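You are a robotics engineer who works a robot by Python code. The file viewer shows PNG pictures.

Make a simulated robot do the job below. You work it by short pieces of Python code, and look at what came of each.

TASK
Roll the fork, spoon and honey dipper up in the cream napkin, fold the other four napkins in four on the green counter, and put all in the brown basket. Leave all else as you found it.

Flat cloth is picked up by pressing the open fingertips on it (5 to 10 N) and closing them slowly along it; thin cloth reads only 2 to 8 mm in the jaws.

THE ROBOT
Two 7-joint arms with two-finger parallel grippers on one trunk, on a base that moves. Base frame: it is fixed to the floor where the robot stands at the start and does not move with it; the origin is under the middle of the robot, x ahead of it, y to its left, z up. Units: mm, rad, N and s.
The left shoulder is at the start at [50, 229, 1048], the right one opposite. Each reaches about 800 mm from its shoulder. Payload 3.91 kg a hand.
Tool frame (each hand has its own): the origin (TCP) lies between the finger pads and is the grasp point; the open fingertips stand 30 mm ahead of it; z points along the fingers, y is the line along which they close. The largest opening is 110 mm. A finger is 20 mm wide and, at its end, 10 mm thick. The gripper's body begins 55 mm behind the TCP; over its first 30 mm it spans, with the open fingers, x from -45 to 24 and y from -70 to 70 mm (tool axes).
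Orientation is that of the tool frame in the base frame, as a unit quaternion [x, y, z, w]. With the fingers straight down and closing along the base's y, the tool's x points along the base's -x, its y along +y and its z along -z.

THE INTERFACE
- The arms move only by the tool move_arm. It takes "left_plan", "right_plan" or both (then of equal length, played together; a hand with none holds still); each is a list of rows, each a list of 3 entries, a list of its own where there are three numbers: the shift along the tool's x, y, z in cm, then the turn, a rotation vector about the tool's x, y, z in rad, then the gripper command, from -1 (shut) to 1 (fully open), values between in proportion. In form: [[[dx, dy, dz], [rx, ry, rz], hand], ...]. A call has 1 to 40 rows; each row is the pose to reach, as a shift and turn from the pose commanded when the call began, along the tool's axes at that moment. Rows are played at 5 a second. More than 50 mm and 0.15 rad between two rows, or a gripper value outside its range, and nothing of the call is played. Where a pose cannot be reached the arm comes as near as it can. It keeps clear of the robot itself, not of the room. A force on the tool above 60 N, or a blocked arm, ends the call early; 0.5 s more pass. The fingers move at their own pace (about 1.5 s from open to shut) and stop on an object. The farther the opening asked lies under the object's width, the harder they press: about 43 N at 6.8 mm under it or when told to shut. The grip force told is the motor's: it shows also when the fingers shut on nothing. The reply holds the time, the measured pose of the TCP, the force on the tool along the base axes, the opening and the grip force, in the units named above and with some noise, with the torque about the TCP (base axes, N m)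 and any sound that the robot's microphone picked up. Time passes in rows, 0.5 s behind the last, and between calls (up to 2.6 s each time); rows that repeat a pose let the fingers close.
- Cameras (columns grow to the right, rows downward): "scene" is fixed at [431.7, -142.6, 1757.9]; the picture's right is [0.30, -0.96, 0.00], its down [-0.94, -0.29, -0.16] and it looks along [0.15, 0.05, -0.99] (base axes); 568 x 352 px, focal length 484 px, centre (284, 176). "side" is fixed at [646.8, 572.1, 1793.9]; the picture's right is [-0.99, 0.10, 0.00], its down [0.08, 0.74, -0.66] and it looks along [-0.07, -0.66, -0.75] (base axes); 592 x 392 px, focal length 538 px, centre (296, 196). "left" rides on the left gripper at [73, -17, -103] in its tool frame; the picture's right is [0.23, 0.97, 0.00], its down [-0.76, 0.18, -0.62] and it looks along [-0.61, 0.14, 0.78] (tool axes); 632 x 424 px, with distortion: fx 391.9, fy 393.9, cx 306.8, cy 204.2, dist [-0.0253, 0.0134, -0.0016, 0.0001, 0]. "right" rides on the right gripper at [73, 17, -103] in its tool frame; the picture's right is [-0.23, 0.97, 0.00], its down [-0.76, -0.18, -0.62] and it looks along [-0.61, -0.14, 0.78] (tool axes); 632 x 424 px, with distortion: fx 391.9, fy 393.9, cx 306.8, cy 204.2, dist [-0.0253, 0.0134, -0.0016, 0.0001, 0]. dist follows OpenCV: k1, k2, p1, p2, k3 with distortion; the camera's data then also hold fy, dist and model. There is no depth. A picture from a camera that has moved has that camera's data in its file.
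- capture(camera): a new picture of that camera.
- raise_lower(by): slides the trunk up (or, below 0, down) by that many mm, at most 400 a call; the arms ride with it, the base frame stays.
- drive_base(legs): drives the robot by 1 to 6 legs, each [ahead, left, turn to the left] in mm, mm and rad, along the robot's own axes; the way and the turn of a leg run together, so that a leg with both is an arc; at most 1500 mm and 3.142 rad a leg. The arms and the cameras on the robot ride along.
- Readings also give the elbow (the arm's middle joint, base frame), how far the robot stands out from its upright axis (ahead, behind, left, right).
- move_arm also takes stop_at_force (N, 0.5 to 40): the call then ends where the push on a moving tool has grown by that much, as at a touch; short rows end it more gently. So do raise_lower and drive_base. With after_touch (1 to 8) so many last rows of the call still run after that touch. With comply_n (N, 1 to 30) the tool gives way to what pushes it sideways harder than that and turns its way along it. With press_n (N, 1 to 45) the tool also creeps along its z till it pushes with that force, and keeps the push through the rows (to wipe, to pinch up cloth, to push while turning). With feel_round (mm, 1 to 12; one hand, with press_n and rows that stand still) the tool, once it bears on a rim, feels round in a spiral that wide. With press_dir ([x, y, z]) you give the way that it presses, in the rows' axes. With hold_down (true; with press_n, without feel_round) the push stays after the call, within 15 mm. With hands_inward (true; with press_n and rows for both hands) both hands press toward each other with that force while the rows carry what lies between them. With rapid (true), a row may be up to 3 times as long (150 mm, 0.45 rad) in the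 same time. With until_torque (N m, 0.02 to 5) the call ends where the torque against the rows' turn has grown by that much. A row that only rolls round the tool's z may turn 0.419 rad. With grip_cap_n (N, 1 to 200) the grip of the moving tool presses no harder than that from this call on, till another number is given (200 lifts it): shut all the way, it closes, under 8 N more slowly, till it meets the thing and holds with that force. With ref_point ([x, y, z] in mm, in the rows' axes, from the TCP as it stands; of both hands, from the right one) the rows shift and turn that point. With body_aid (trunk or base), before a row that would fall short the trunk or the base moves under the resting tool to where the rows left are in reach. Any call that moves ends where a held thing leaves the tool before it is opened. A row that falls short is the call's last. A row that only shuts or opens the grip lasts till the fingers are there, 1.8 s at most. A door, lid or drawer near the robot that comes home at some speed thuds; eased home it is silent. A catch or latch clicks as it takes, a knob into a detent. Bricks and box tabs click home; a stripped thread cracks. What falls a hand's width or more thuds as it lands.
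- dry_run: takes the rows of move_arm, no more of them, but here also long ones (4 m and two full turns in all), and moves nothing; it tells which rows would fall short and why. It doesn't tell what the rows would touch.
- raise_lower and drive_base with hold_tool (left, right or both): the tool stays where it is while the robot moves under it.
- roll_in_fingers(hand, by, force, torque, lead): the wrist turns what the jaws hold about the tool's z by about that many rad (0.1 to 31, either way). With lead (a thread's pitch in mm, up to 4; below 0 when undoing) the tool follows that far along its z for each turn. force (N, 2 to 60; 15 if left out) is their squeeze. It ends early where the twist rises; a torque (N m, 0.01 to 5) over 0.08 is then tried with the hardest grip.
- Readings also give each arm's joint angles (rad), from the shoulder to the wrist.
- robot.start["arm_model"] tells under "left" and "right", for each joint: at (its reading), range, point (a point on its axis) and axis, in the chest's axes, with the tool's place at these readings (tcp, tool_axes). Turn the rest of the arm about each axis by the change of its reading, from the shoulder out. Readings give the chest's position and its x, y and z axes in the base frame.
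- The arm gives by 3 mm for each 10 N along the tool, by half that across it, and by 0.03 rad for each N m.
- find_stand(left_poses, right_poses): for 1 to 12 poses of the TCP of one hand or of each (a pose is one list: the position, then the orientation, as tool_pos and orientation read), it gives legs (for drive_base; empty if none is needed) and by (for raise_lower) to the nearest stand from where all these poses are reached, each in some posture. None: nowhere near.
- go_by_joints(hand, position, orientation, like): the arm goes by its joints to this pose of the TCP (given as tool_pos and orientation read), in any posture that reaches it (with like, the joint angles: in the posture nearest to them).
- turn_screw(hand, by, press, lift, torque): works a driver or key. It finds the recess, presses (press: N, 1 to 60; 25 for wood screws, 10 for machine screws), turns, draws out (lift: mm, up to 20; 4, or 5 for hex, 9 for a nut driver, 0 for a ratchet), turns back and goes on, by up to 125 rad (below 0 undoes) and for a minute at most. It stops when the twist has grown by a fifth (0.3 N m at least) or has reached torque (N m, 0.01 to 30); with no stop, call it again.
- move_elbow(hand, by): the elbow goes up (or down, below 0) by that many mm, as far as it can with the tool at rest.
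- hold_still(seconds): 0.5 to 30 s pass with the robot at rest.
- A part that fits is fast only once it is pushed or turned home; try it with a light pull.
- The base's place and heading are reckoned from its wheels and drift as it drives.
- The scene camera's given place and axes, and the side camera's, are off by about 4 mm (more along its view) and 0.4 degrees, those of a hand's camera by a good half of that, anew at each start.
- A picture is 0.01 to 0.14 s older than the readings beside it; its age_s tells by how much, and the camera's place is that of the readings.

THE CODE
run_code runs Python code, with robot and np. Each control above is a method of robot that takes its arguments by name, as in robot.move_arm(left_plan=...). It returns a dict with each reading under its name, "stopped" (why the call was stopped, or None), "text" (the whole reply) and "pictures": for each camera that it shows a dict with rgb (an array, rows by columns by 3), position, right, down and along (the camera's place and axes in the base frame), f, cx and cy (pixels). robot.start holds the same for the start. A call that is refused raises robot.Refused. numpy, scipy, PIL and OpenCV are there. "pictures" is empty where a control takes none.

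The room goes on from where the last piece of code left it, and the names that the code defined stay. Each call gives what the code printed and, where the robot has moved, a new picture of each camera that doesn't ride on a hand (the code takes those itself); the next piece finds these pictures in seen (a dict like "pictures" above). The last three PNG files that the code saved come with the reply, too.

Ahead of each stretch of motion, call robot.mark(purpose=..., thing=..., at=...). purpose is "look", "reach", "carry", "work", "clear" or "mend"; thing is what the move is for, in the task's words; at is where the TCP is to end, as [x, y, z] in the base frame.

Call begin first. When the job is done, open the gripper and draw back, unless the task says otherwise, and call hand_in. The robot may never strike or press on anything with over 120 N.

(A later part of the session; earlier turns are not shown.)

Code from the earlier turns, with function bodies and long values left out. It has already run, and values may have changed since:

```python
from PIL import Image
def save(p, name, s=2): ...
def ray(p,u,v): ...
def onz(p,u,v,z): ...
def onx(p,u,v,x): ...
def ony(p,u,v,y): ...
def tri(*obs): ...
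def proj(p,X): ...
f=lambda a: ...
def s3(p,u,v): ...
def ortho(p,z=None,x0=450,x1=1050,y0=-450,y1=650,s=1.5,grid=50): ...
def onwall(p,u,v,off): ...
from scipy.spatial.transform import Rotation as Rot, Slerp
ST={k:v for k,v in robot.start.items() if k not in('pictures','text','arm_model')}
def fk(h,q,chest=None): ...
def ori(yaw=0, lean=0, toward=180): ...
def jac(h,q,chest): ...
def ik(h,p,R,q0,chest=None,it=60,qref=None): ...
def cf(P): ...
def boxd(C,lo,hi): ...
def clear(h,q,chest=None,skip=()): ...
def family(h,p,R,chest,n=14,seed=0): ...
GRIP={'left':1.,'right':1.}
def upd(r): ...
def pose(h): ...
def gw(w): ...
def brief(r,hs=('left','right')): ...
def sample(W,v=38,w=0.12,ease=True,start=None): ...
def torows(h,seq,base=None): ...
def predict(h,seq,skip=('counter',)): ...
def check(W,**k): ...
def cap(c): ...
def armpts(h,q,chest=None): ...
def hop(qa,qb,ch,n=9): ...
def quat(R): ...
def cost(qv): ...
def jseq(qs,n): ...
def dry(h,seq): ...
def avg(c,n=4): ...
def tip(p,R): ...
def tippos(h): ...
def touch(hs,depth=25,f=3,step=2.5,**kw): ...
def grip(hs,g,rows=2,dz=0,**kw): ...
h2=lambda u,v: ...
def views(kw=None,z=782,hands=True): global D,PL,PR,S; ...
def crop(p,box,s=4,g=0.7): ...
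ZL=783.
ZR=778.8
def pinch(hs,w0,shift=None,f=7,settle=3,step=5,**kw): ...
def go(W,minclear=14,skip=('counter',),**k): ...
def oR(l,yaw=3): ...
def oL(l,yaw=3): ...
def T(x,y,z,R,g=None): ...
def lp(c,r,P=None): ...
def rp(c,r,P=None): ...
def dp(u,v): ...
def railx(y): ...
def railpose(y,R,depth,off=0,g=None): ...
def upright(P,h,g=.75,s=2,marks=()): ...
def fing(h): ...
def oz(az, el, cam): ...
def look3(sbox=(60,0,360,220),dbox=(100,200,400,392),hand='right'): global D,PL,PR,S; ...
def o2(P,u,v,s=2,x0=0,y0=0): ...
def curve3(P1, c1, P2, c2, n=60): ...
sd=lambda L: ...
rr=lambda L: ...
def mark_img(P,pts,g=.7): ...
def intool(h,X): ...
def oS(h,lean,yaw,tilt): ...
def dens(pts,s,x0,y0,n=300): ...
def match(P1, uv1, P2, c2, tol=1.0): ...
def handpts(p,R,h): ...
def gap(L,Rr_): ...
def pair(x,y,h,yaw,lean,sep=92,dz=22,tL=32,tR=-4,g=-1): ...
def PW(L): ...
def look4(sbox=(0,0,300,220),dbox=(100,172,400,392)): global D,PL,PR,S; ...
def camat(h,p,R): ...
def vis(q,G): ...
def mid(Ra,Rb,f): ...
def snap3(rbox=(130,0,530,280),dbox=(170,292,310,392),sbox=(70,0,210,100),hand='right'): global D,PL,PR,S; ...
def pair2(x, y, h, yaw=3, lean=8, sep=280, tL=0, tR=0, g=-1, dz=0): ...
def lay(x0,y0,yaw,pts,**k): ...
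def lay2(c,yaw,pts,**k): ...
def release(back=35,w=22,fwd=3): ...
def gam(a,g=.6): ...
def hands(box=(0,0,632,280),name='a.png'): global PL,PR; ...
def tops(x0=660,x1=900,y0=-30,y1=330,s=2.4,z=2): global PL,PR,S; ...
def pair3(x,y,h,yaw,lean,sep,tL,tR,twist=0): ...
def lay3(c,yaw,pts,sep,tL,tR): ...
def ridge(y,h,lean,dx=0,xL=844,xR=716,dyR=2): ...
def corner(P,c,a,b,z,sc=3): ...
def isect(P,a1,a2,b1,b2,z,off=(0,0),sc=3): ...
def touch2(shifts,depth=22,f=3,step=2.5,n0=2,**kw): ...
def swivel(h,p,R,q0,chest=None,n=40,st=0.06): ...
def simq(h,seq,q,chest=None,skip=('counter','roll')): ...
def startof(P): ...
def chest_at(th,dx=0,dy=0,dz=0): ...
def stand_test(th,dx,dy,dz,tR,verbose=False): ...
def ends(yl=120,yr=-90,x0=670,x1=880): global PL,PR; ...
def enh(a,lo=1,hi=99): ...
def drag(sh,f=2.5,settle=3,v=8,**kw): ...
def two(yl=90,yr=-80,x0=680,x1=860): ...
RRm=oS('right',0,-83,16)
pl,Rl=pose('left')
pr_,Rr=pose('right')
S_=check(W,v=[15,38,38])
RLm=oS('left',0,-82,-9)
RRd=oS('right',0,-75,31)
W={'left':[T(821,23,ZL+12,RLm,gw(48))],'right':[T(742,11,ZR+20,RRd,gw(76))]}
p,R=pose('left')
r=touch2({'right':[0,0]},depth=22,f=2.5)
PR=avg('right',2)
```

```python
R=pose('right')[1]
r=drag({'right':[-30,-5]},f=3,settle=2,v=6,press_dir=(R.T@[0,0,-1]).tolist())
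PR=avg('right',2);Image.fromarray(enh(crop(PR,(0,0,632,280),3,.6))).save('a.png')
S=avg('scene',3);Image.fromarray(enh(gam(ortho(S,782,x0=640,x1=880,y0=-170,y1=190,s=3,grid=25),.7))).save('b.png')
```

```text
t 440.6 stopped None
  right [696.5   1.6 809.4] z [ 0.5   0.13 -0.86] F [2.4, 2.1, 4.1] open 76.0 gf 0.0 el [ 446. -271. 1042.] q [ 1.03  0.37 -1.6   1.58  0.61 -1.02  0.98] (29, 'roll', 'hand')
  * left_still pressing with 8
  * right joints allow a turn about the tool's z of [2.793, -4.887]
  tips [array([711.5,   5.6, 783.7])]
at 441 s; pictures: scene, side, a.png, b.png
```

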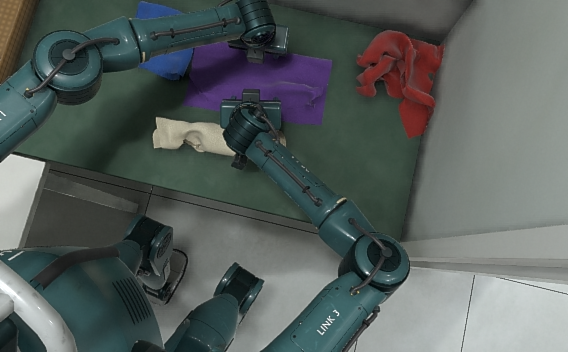

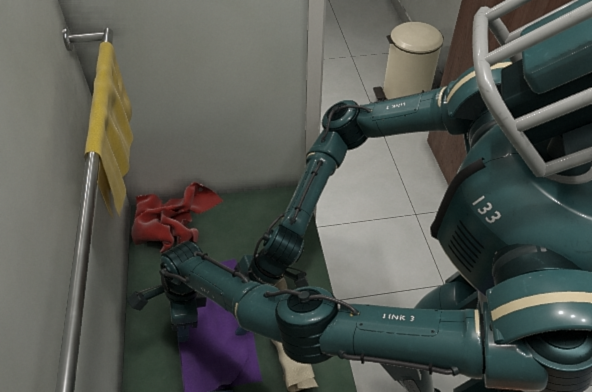

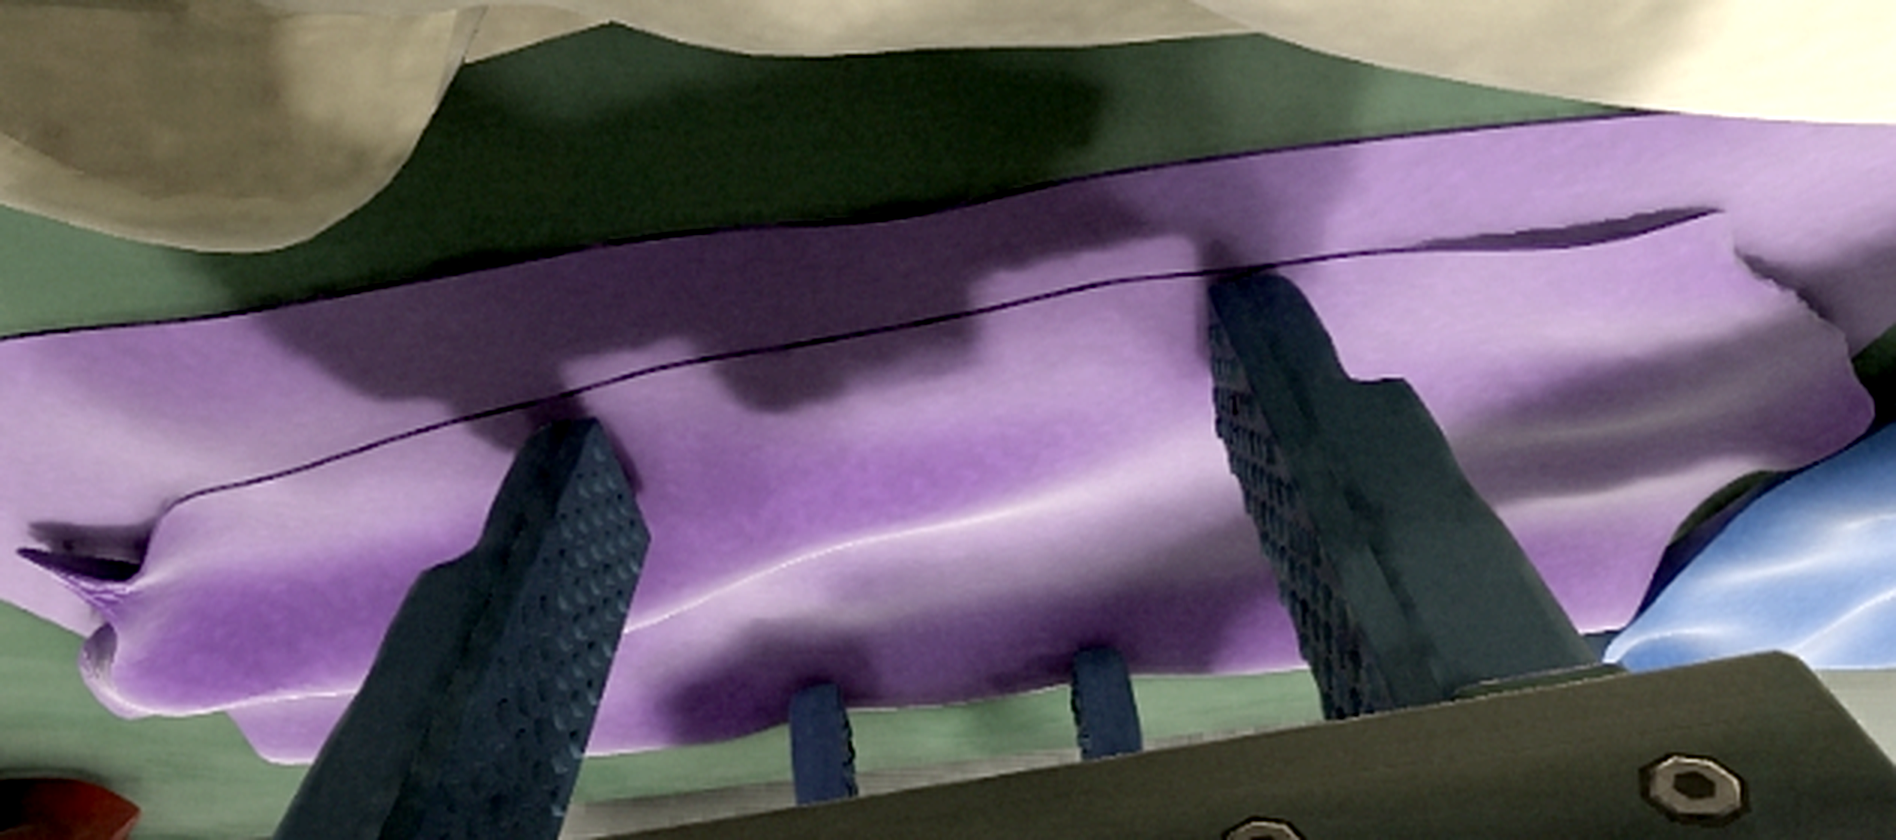

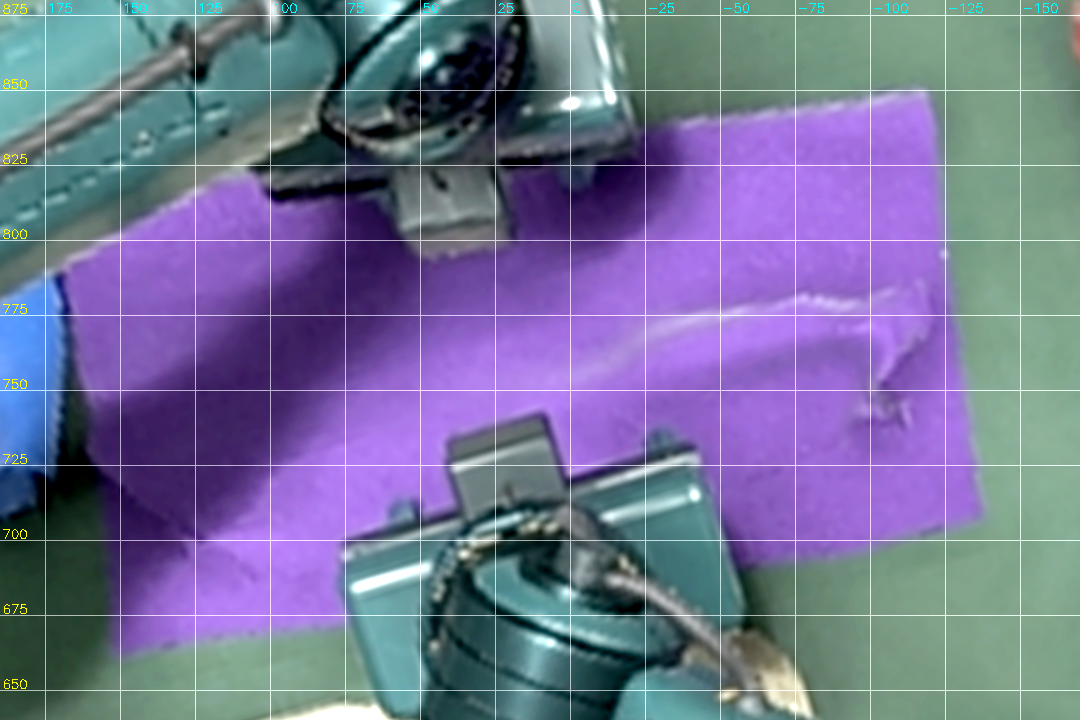

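```python
for uv in [(600,245),(850,222),(1100,176),(600,385),(850,335),(1100,285)]: print(uv,onz(PR,uv[0]/3,uv[1]/3,ZR+1).round(1))
RRm=oS('right',0,-81,17)
pr_,Rr=pose('right')
W={'right':[(pr_+[0,0,10],Rr,gw(70)),T(696,4,ZR+14,RRm,gw(48))]}
robot.mark(purpose='reach',thing='purple napkin',at=W['right'][-1][0].tolist())
go(W,v=12,skip=('counter',),minclear=10,hold=1);
PR=avg('right',2);Image.fromarray(enh(crop(PR,(0,0,632,280),3,.6))).save('a.png')
Image.fromarray(enh(gam(ortho(PR,ZR+1,x0=650,x1=790,y0=-140,y1=160,s=5,grid=10)))).save('b.png')
```

```text
(600, 245) [678.2 -29.5 779.8]
(850, 222) [676.8  -4.5 779.8]
(1100, 176) [671.9  20.2 779.8]
(600, 385) [703.2 -34.1 779.8]
(850, 335) [696.3  -4.4 779.8]
(1100, 285) [689.6  23.9 779.8]
t 442.1 stopped None
  right [686.8   2.5 820.3] z [ 0.29  0.05 -0.96] F [0.5, 1.0, 0.7] open 47.7 gf 0.1 el [ 465. -250. 1055.] q [ 1.09  0.29 -1.54  1.49  0.88 -1.24  0.93] (54, 'frame', 'upper')
  * left_still pressing with 8
  * right joints allow a turn about the tool's z of [2.793, -4.189]
at 442 s; pictures: scene, side, a.png, b.png
```

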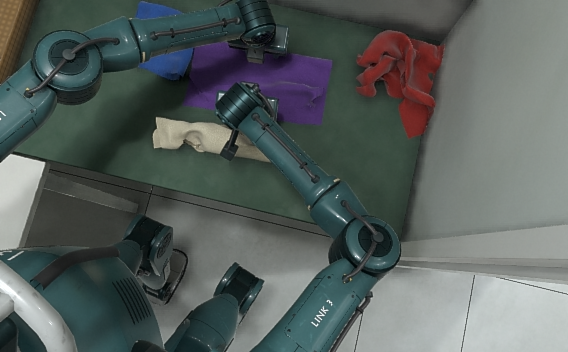

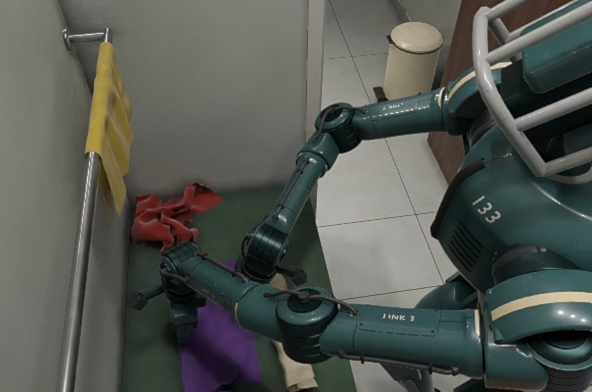

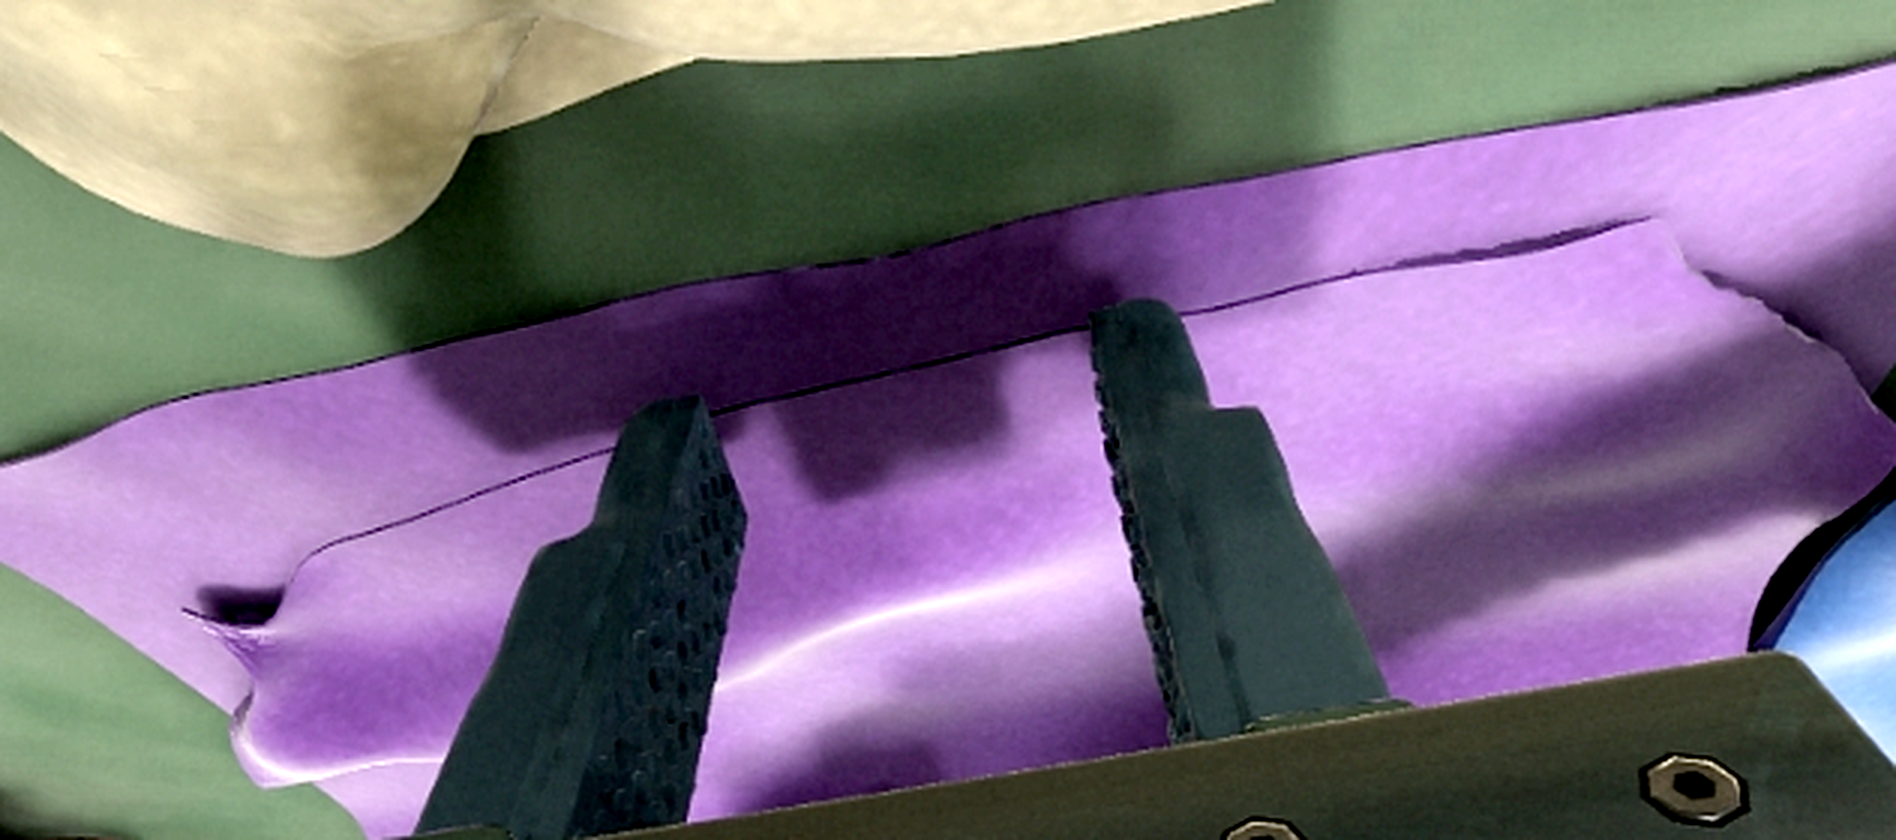

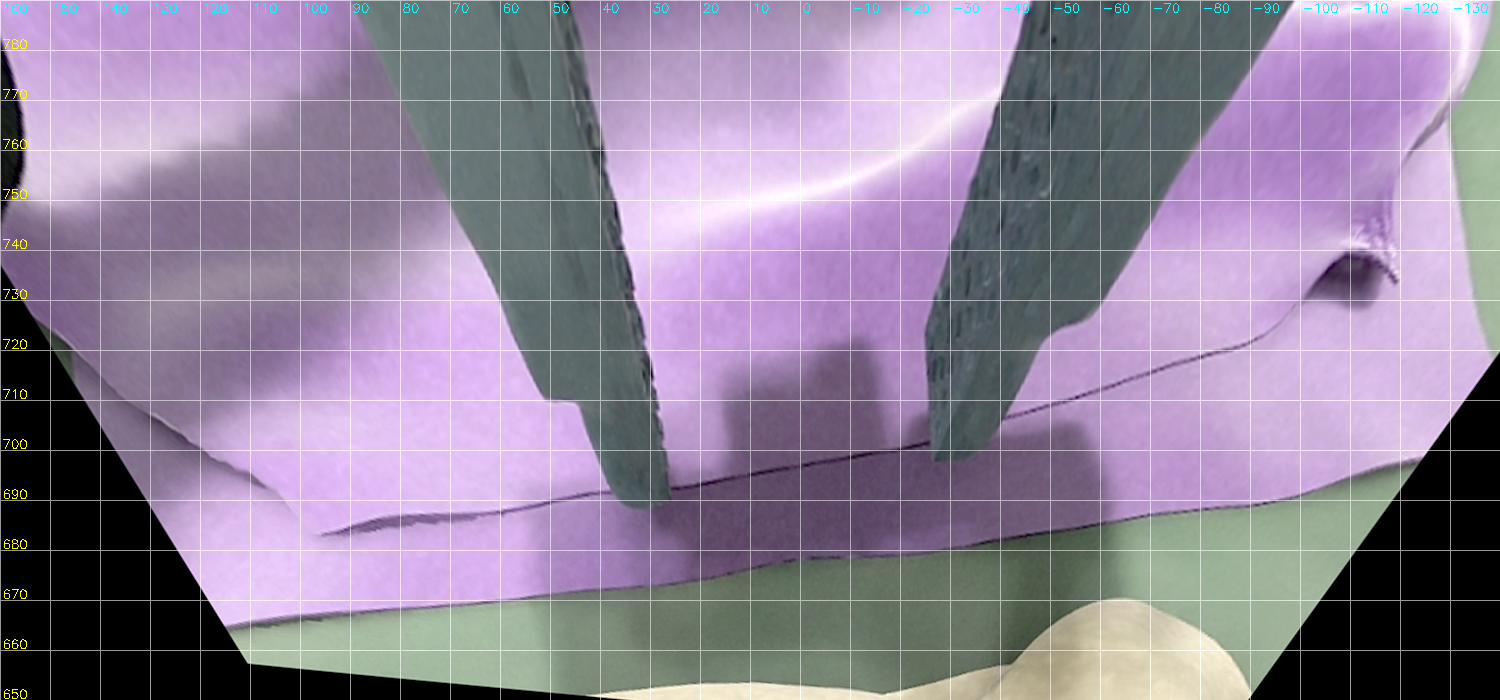

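```python
r=touch2({'right':[-3.5,0]},depth=18,f=3)
robot.mark(purpose='work',thing='purple napkin',at=pose('right')[0].tolist())
pinch(['left','right'],48,shift={'left':[-2.5,-2.5,0],'right':[-2,0,0]},step=4,settle=2)
hands()
```

```text
t 443.8 stopped stopped in row 6 (right hand): the force on the tool changed by as much as was asked; the commanded pose now lies on the row's line, as far along as the tool got
  right [683.7   2.9 810. ] z [ 0.29  0.05 -0.96] F [0.6, 0.7, 0.9] open 47.7 gf 0.1 el [ 462. -249. 1049.] q [ 1.07  0.29 -1.55  1.48  0.86 -1.23  0.93] (44, 'roll', 'hand')
  * left_still pressing with 8
  * right joints allow a turn about the tool's z of [2.793, -4.189]
  * stopped in row 6 (right hand) the force on the tool changed by as much as was asked; the commanded pose now lies on the row's line, as far along as the tool got
  tips [array([692.3,   4.4, 781.3])]
t 453.4 stopped None
  left [816.4  19.5 815.2] z [ 0.17  0.02 -0.99] F [-0.4, 0.5, 7.2] open 6.8 gf 22.7 el [ 584.  211. 1109.] q [ 1.31 -0.11 -1.9   0.52  1.55 -1.1  -2.09] (40, 'back', 'hand')
  right [684.1   3.5 809.4] z [ 0.29  0.05 -0.95] F [1.3, 0.8, 7.2] open 3.1 gf 8.5 el [ 462. -248. 1048.] q [ 1.06  0.29 -1.55  1.48  0.85 -1.22  0.93] (43, 'roll', 'hand')
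  * left_mean force [-0.4, 0.55, 7.42]
  * right_mean force [1.41, 0.7, 7.34]
  * left joints allow a turn about the tool's z of [0.873, -5.061]
  * right joints allow a turn about the tool's z of [2.793, -4.189]
  tips [array([821.4,  20.1, 785.6]), array([692.9,   4.9, 780.8])]
at 453 s; pictures: scene, side, a.png
```

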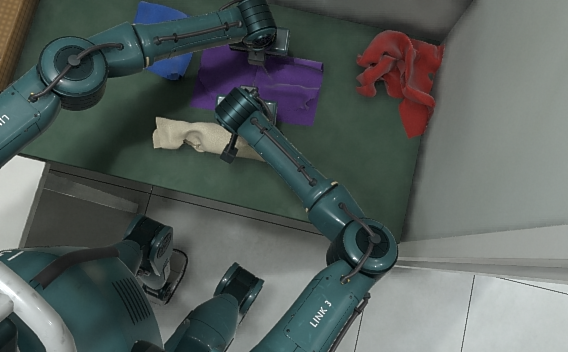

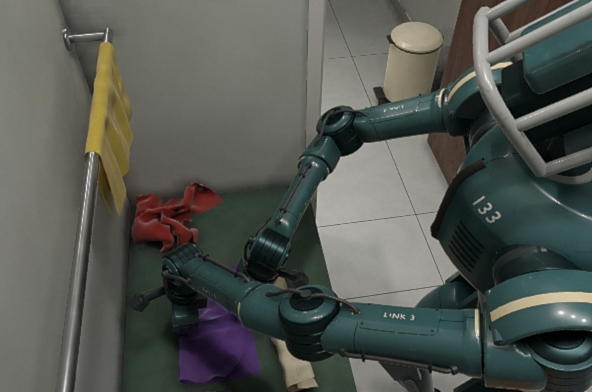

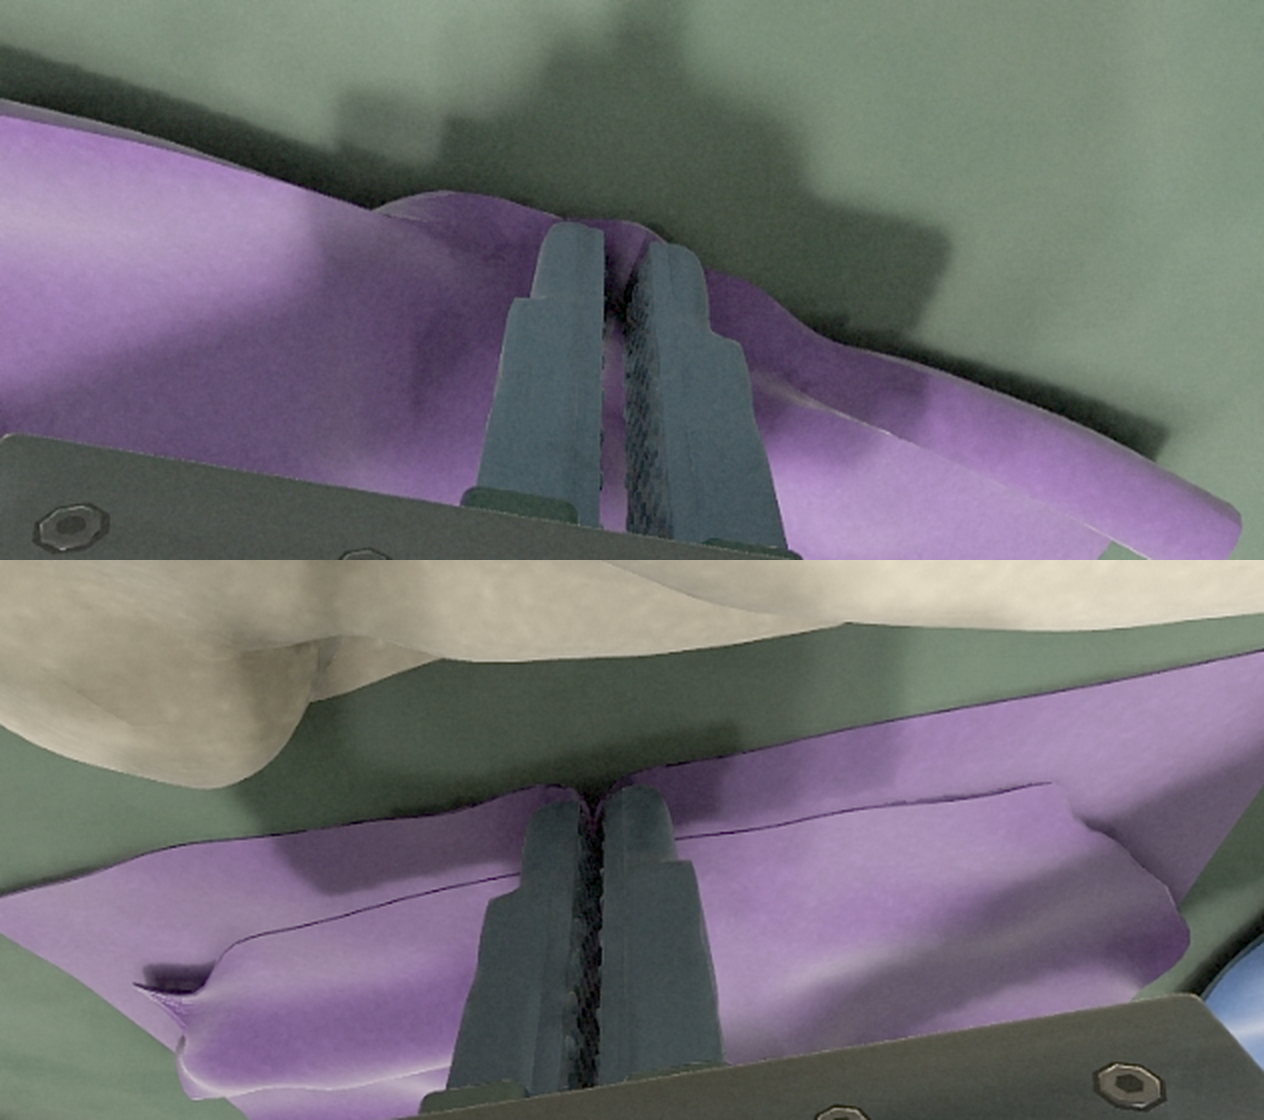

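```python
tl0,tr0=tippos('left'),tippos('right');RLm,RRm=pose('left')[1],pose('right')[1];cm=(tl0+tr0)/2
def ridge2(x,y,h,rot=0,lean=0,stretch=0,dtilt=0):
    # rigid move of the pinched middle line: centre (x,y), height h, turned by rot about z; lean>0: wrists toward the line's left side (seen from near to far)
    Z=Rot.from_euler('z',rot,degrees=True).as_matrix();u=(tl0-tr0)*[1,1,0];d=np.linalg.norm(u);u=u/d;e=np.array([-u[1],u[0],0])
    Q=Z@Rot.from_rotvec(-u*np.radians(lean)).as_matrix()@Rot.from_rotvec(-e*np.radians(dtilt)).as_matrix()
    c=np.array([x,y,0.]);v=Z@u*(d+stretch)/2
    return T(*(c+v+[0,0,ZL+2+h]),Q@RLm,-1),T(*(c-v+[0,0,ZR+2+h]),Q@RRm,-1)
L=[ridge2(cm[0],cm[1],50),ridge2(cm[0]-2,cm[1]+8,120),ridge2(cm[0]-8,cm[1]+30,190,5)]
S_=check(PW(L),v=24);print([gap(a,b) for a,b in L])
robot.mark(purpose='work',thing='purple napkin',at=L[-1][1][0].tolist())
r=go(PW(L),v=24,skip=('counter','roll'),minclear=20)
look4((80,0,400,220),(100,172,400,392))
```

```text
left 10 rows {'clear': (40, 'back', 'hand', 0), 'ikerr': np.float64(0.0), 'lim': np.float64(0.31), 'q': [1.7, 0.18, -1.83, 1.07, 1.63, -1.38, -1.83], 'el': [613.0, 298.0, 1230.0]}
right 10 rows {'clear': (42, 'frame', 'upper', 3), 'ikerr': np.float64(0.0), 'lim': np.float64(0.44), 'q': [1.35, 0.28, -1.36, 1.7, 1.13, -1.56, 0.92], 'el': [492.0, -253.0, 1133.0]}
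dry: every row is in reach
[49.1, 49.1, 49.1]
t 455.9 stopped None
  left [ 808.1   55.1 1002. ] z [ 0.16  0.03 -0.99] F [-1.1, -0.4, 0.3] open 1.6 gf 42.7 el [ 614.  298. 1228.] q [ 1.7   0.18 -1.82  1.07  1.63 -1.38 -1.83] (44, 'back', 'hand')
  right [678.5  26.5 995.1] z [ 0.28  0.07 -0.96] F [1.2, 0.9, 0.6] open 3.1 gf 7.3 el [ 493. -252. 1128.] q [ 1.34  0.28 -1.35  1.7   1.13 -1.57  0.91] (49, 'frame', 'upper')
  * left joints allow a turn about the tool's z of [1.047, -4.887]
  * right joints allow a turn about the tool's z of [2.443, -4.014]
at 457 s; pictures: scene, side, a.png, b.png
```

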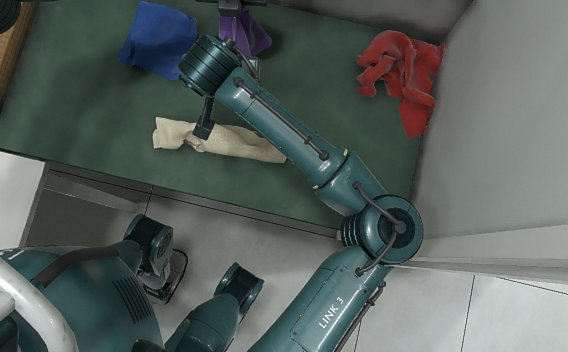

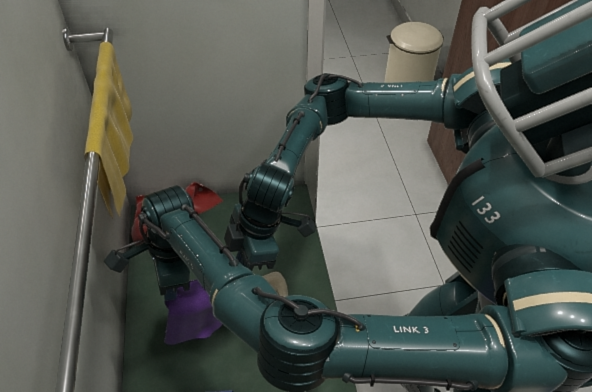

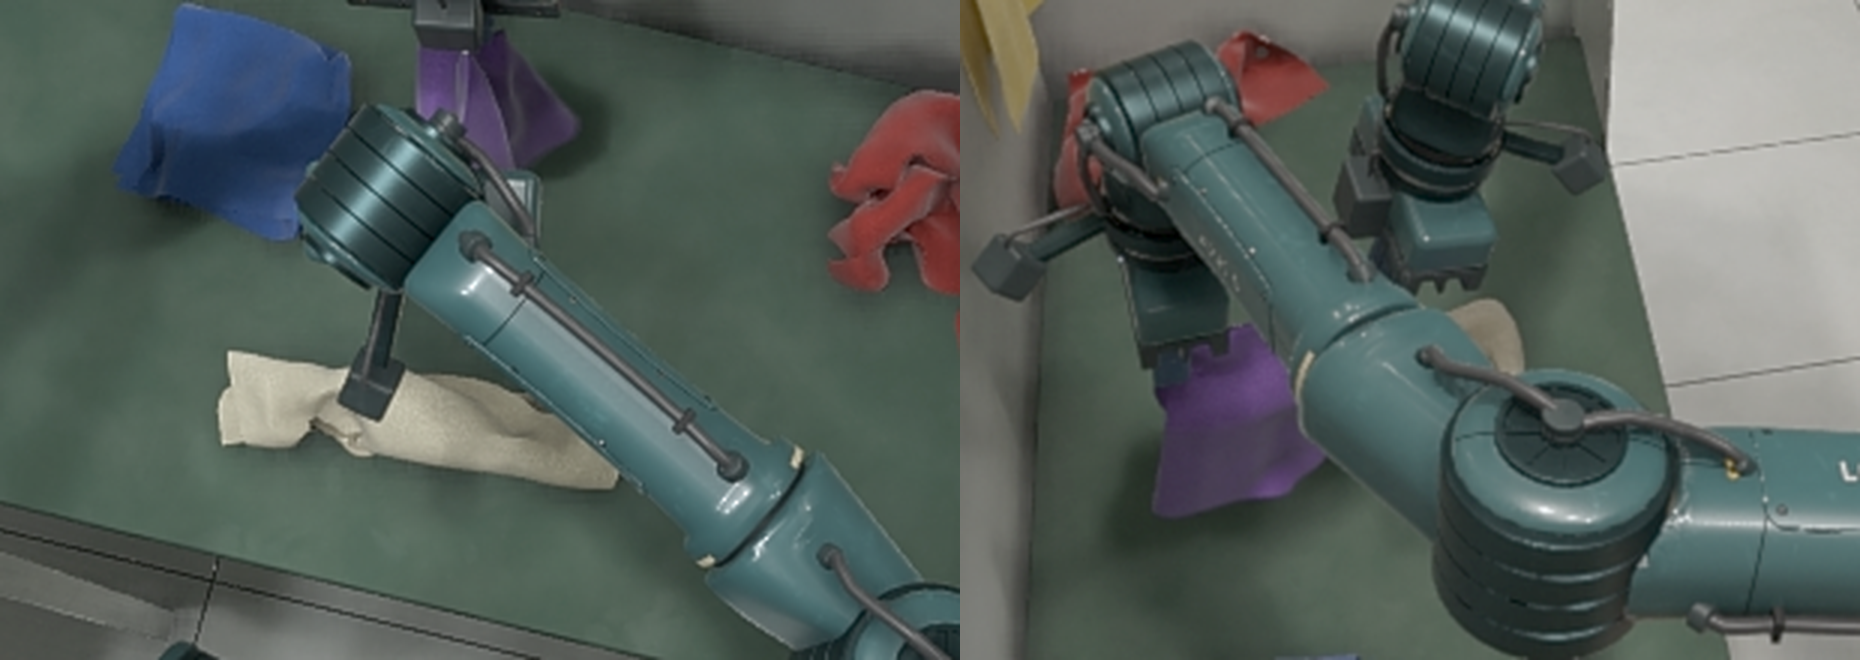

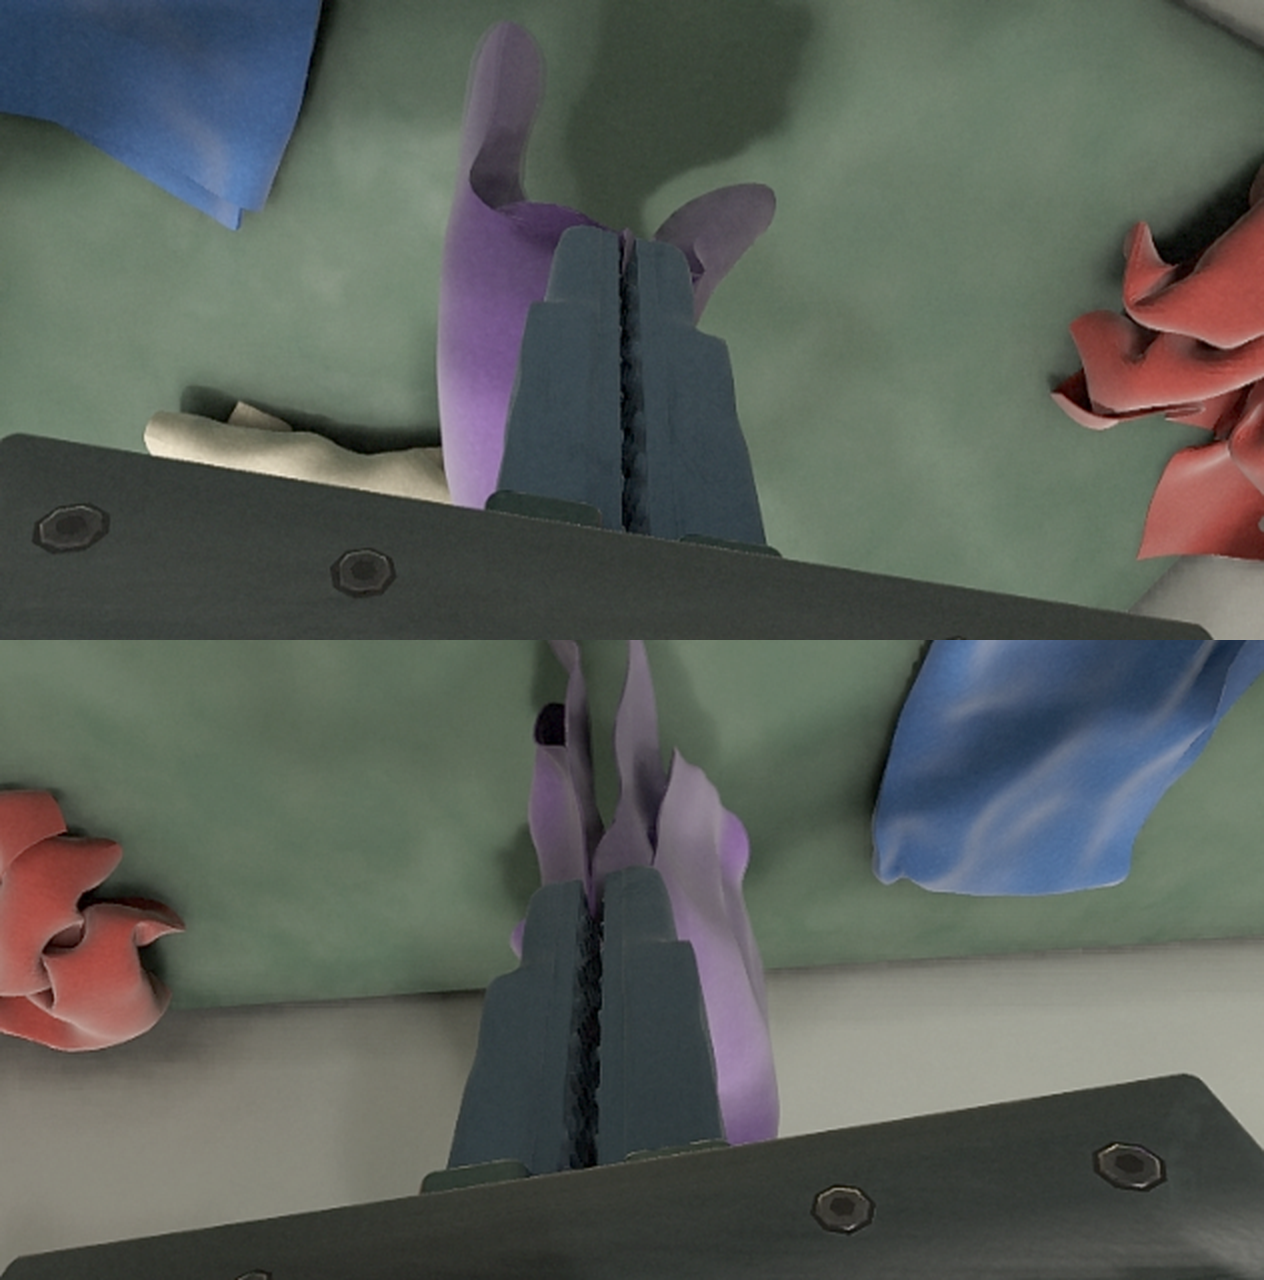

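```python
def park(yc,x1=655,dt=0):
    return [ridge2(715,140,200,35),ridge2(x1+5,yc-30,185,75,0,0,dt),ridge2(x1,yc,150,85,0,0,dt)],[ridge2(x1-3,yc,128,85,2,0,dt),ridge2(x1-33,yc,98,85,6,0,dt),ridge2(x1-79,yc,56,85,12,0,dt),ridge2(x1-123,yc,12,85,20,0,dt)]
for yc,dt in [(290,0),(300,0),(300,5),(310,5)]:
    A,B_=park(yc,655,dt);print(yc,dt,A[-1][0][1][:,2].round(2),A[-1][1][1][:,2].round(2));S_=check(PW(A+B_),v=30)
```

```text
290 0 [-0.01  0.17 -0.99] [-0.02  0.3  -0.95]
left 20 rows {'clear': (48, 'back', 'hand', 0), 'ikerr': np.float64(0.0), 'lim': np.float64(0.07), 'q': [1.38, 1.18, -2.36, 2.45, 0.38, -1.33, 0.36], 'el': [485.0, 572.0, 1155.0]}
right 20 rows {'clear': (51, 'frame', 'upper', 0), 'ikerr': np.float64(0.0), 'lim': np.float64(0.2), 'q': [1.07, -0.08, -1.85, 1.71, 0.66, -1.18, 0.1], 'el': [486.0, -138.0, 1041.0]}
dry: every row is in reach
300 0 [-0.01  0.17 -0.99] [-0.02  0.3  -0.95]
left 21 rows {'clear': (48, 'back', 'hand', 0), 'ikerr': np.float64(0.1), 'lim': np.float64(0.07), 'q': [1.38, 1.23, -2.37, 2.45, 0.36, -1.31, 0.32], 'el': [473.0, 581.0, 1159.0]}
right 21 rows {'clear': (51, 'frame', 'upper', 0), 'ikerr': np.float64(0.0), 'lim': np.float64(0.16), 'q': [1.07, -0.11, -1.85, 1.68, 0.66, -1.17, 0.11], 'el': [487.0, -128.0, 1043.0]}
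dry: every row is in reach
300 5 [-0.01  0.25 -0.97] [-0.02  0.38 -0.93]
left 21 rows {'clear': (48, 'back', 'hand', 0), 'ikerr': np.float64(0.1), 'lim': np.float64(0.08), 'q': [1.39, 1.12, -2.38, 2.43, 0.43, -1.42, 0.4], 'el': [501.0, 560.0, 1154.0]}
right 21 rows {'clear': (51, 'frame', 'upper', 0), 'ikerr': np.float64(0.0), 'lim': np.float64(0.22), 'q': [1.02, -0.04, -1.81, 1.71, 0.61, -1.1, 0.05], 'el': [478.0, -148.0, 1028.0]}
dry: every row is in reach
310 5 [-0.01  0.25 -0.97] [-0.02  0.38 -0.93]
left 21 rows {'clear': (48, 'back', 'hand', 0), 'ikerr': np.float64(0.1), 'lim': np.float64(0.08), 'q': [1.4, 1.17, -2.39, 2.43, 0.41, -1.4, 0.37], 'el': [489.0, 570.0, 1157.0]}
right 21 rows {'clear': (51, 'frame', 'upper', 0), 'ikerr': np.float64(0.0), 'lim': np.float64(0.19), 'q': [1.02, -0.08, -1.82, 1.68, 0.62, -1.09, 0.06], 'el': [479.0, -137.0, 1030.0]}
dry: every row is in reach
at 458 s; pictures: scene, side
```

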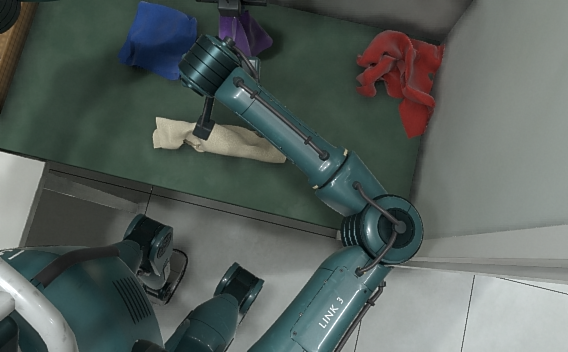

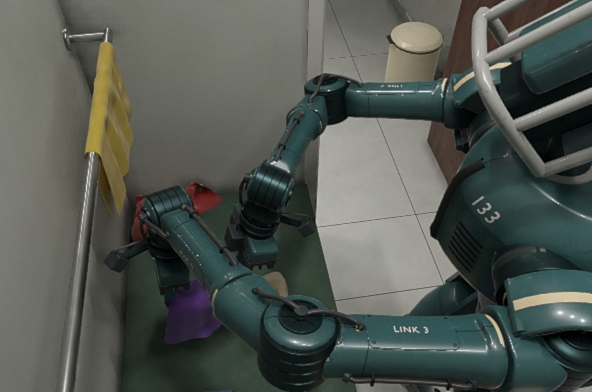

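```python
def tst(nm,L,v=34):
    S_=sample(PW(L),v=v);o=[nm]
    for h in S_: o.append(simq(h,S_[h],np.array(ST[h+'_joint angles']),None,('counter','roll'))[1])
    n=len(S_['left']);idx=np.unique(np.linspace(0,n-1,min(n,40)).round().astype(int))
    d=robot.dry_run(**{h+'_plan':torows(h,[S_[h][i] for i in idx]) for h in S_});print(*o,d['text'][:230],sep='\n   ')
for yc,dt in [(425,10),(425,16),(425,22)]:
    A,B_=park(yc,660,dt);tst((yc,dt),A+B_)
tst('near-right along x',[ridge2(680,-100,190,-10),ridge2(600,-235,150,-10),ridge2(600,-232,128,-10),ridge2(600,-160,56,-10,12),ridge2(600,-115,12,-10,20)])
tst('near-right along y',[ridge2(680,-80,190,40,0,0,-15),ridge2(670,-185,150,85,0,0,-30),ridge2(590,-185,56,85,8,0,-30),ridge2(545,-185,12,85,15,0,-30)])
```

```text
(425, 10)
   {'clear': (28, 'basket', 'hand', 21), 'ikerr': 0.1, 'lim': (0.05, 3, 21), 'el': [364.0, 626.0, 1178.0]}
   {'clear': (50, 'frame', 'upper', 0), 'ikerr': 152.5, 'lim': (0.02, 2, 12), 'el': [456.0, -40.0, 1017.0]}
   right hand would fall short: row 14, 15, 16, 17, 18, 19, 20, 21, 22 (row 14: joint 2 at its end (1 is at the shoulder); short by 13.0 mm and 0.052 rad; the last pose is in reach with the trunk moved by -50.0 mm; with body_aid the 
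(425, 16)
   {'clear': (36, 'white', 'hand', 21), 'ikerr': 0.1, 'lim': (0.04, 3, 21), 'el': [407.0, 614.0, 1176.0]}
   {'clear': (50, 'frame', 'upper', 0), 'ikerr': 103.9, 'lim': (0.02, 2, 13), 'el': [481.0, -51.0, 1052.0]}
   right hand would fall short: row 15, 16, 17 (row 15: joint 2 at its end (1 is at the shoulder); short by 27.0 mm and 0.087 rad; another posture of the arm reaches the last pose; with body_aid the robot looks for a place from which
(425, 22)
   {'clear': (28, 'white', 'hand', 21), 'ikerr': 0.0, 'lim': (0.04, 3, 21), 'el': [447.0, 597.0, 1171.0]}
   {'clear': (50, 'frame', 'upper', 0), 'ikerr': 57.1, 'lim': (0.02, 2, 14), 'el': [479.0, -68.0, 1040.0]}
   right hand would fall short: row 15, 16 (row 15: joint 2 at its end (1 is at the shoulder); short by 9.0 mm and 0.035 rad; another posture of the arm reaches the last pose; with body_aid the robot looks for a place from which the 
near-right along x
   {'clear': (-150, 'white', 'hand', 17), 'ikerr': 1770.5, 'lim': (0.02, 2, 6), 'el': [295.0, 485.0, 931.0]}
   {'clear': (-6, 'frame', 'upper', 3), 'ikerr': 0.0, 'lim': (0.19, 4, 10), 'el': [389.0, -324.0, 1026.0]}
   left hand would fall short: row 8, 9, 10, 11, 12, 13, 14 (row 8: joint 2 at its end (1 is at the shoulder); short by 36.0 mm and 0.0 rad; another posture of the arm reaches the last pose; with body_aid the robot looks for a place 
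near-right along y
   {'clear': (51, 'back', 'hand', 0), 'ikerr': 0.0, 'lim': (0.22, 2, 19), 'el': [586.0, 190.0, 1155.0]}
   {'clear': (-9, 'frame', 'upper', 3), 'ikerr': 0.0, 'lim': (0.29, 6, 9), 'el': [306.0, -413.0, 1109.0]}
   every row is in reach
at 458 s; pictures: scene, side
```

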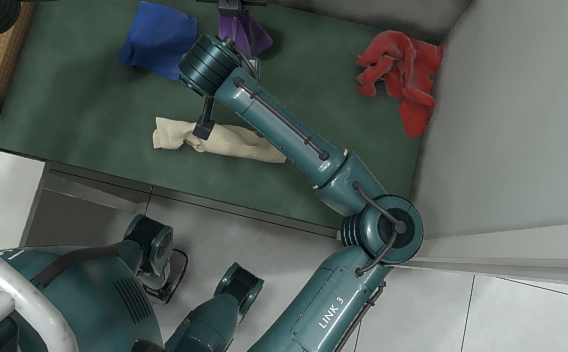

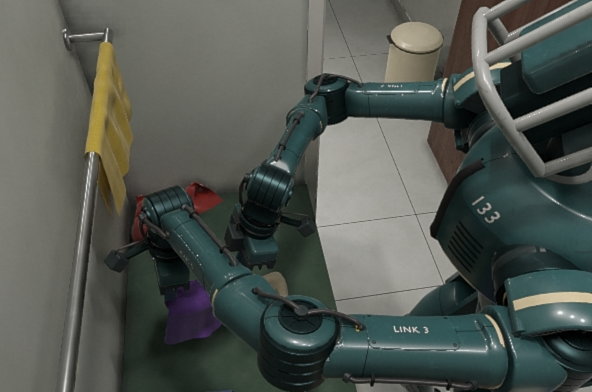

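```python
A,B_=park(305,660,0)
robot.mark(purpose='carry',thing='purple napkin',at=A[-1][1][0].tolist())
r=go(PW(A),v=30,w=0.1,minclear=20)
look4((0,0,300,220),(100,172,400,392))
```

```text
t 461.3 stopped None
  left [658.1 364.4 964.3] z [-0.01  0.17 -0.99] F [-0.1, -0.9, 0.2] open 1.6 gf 42.8 el [ 490.  570. 1223.] q [ 1.85  1.18 -2.05  2.03  1.48 -1.48 -0.48] (172, 'rail', 'fore')
  right [661.4 231.5 960.1] z [-0.02  0.3  -0.95] F [0.0, 1.1, 1.2] open 3.1 gf 8.1 el [ 515.  -86. 1124.] q [ 1.31 -0.26 -1.41  1.08  1.4  -1.38 -0.54] (181, 'rail', 'fore')
  * left joints allow a turn about the tool's z of [2.443, -3.491]
  * right joints allow a turn about the tool's z of [3.491, -2.443]
at 462 s; pictures: scene, side, a.png, b.png
```

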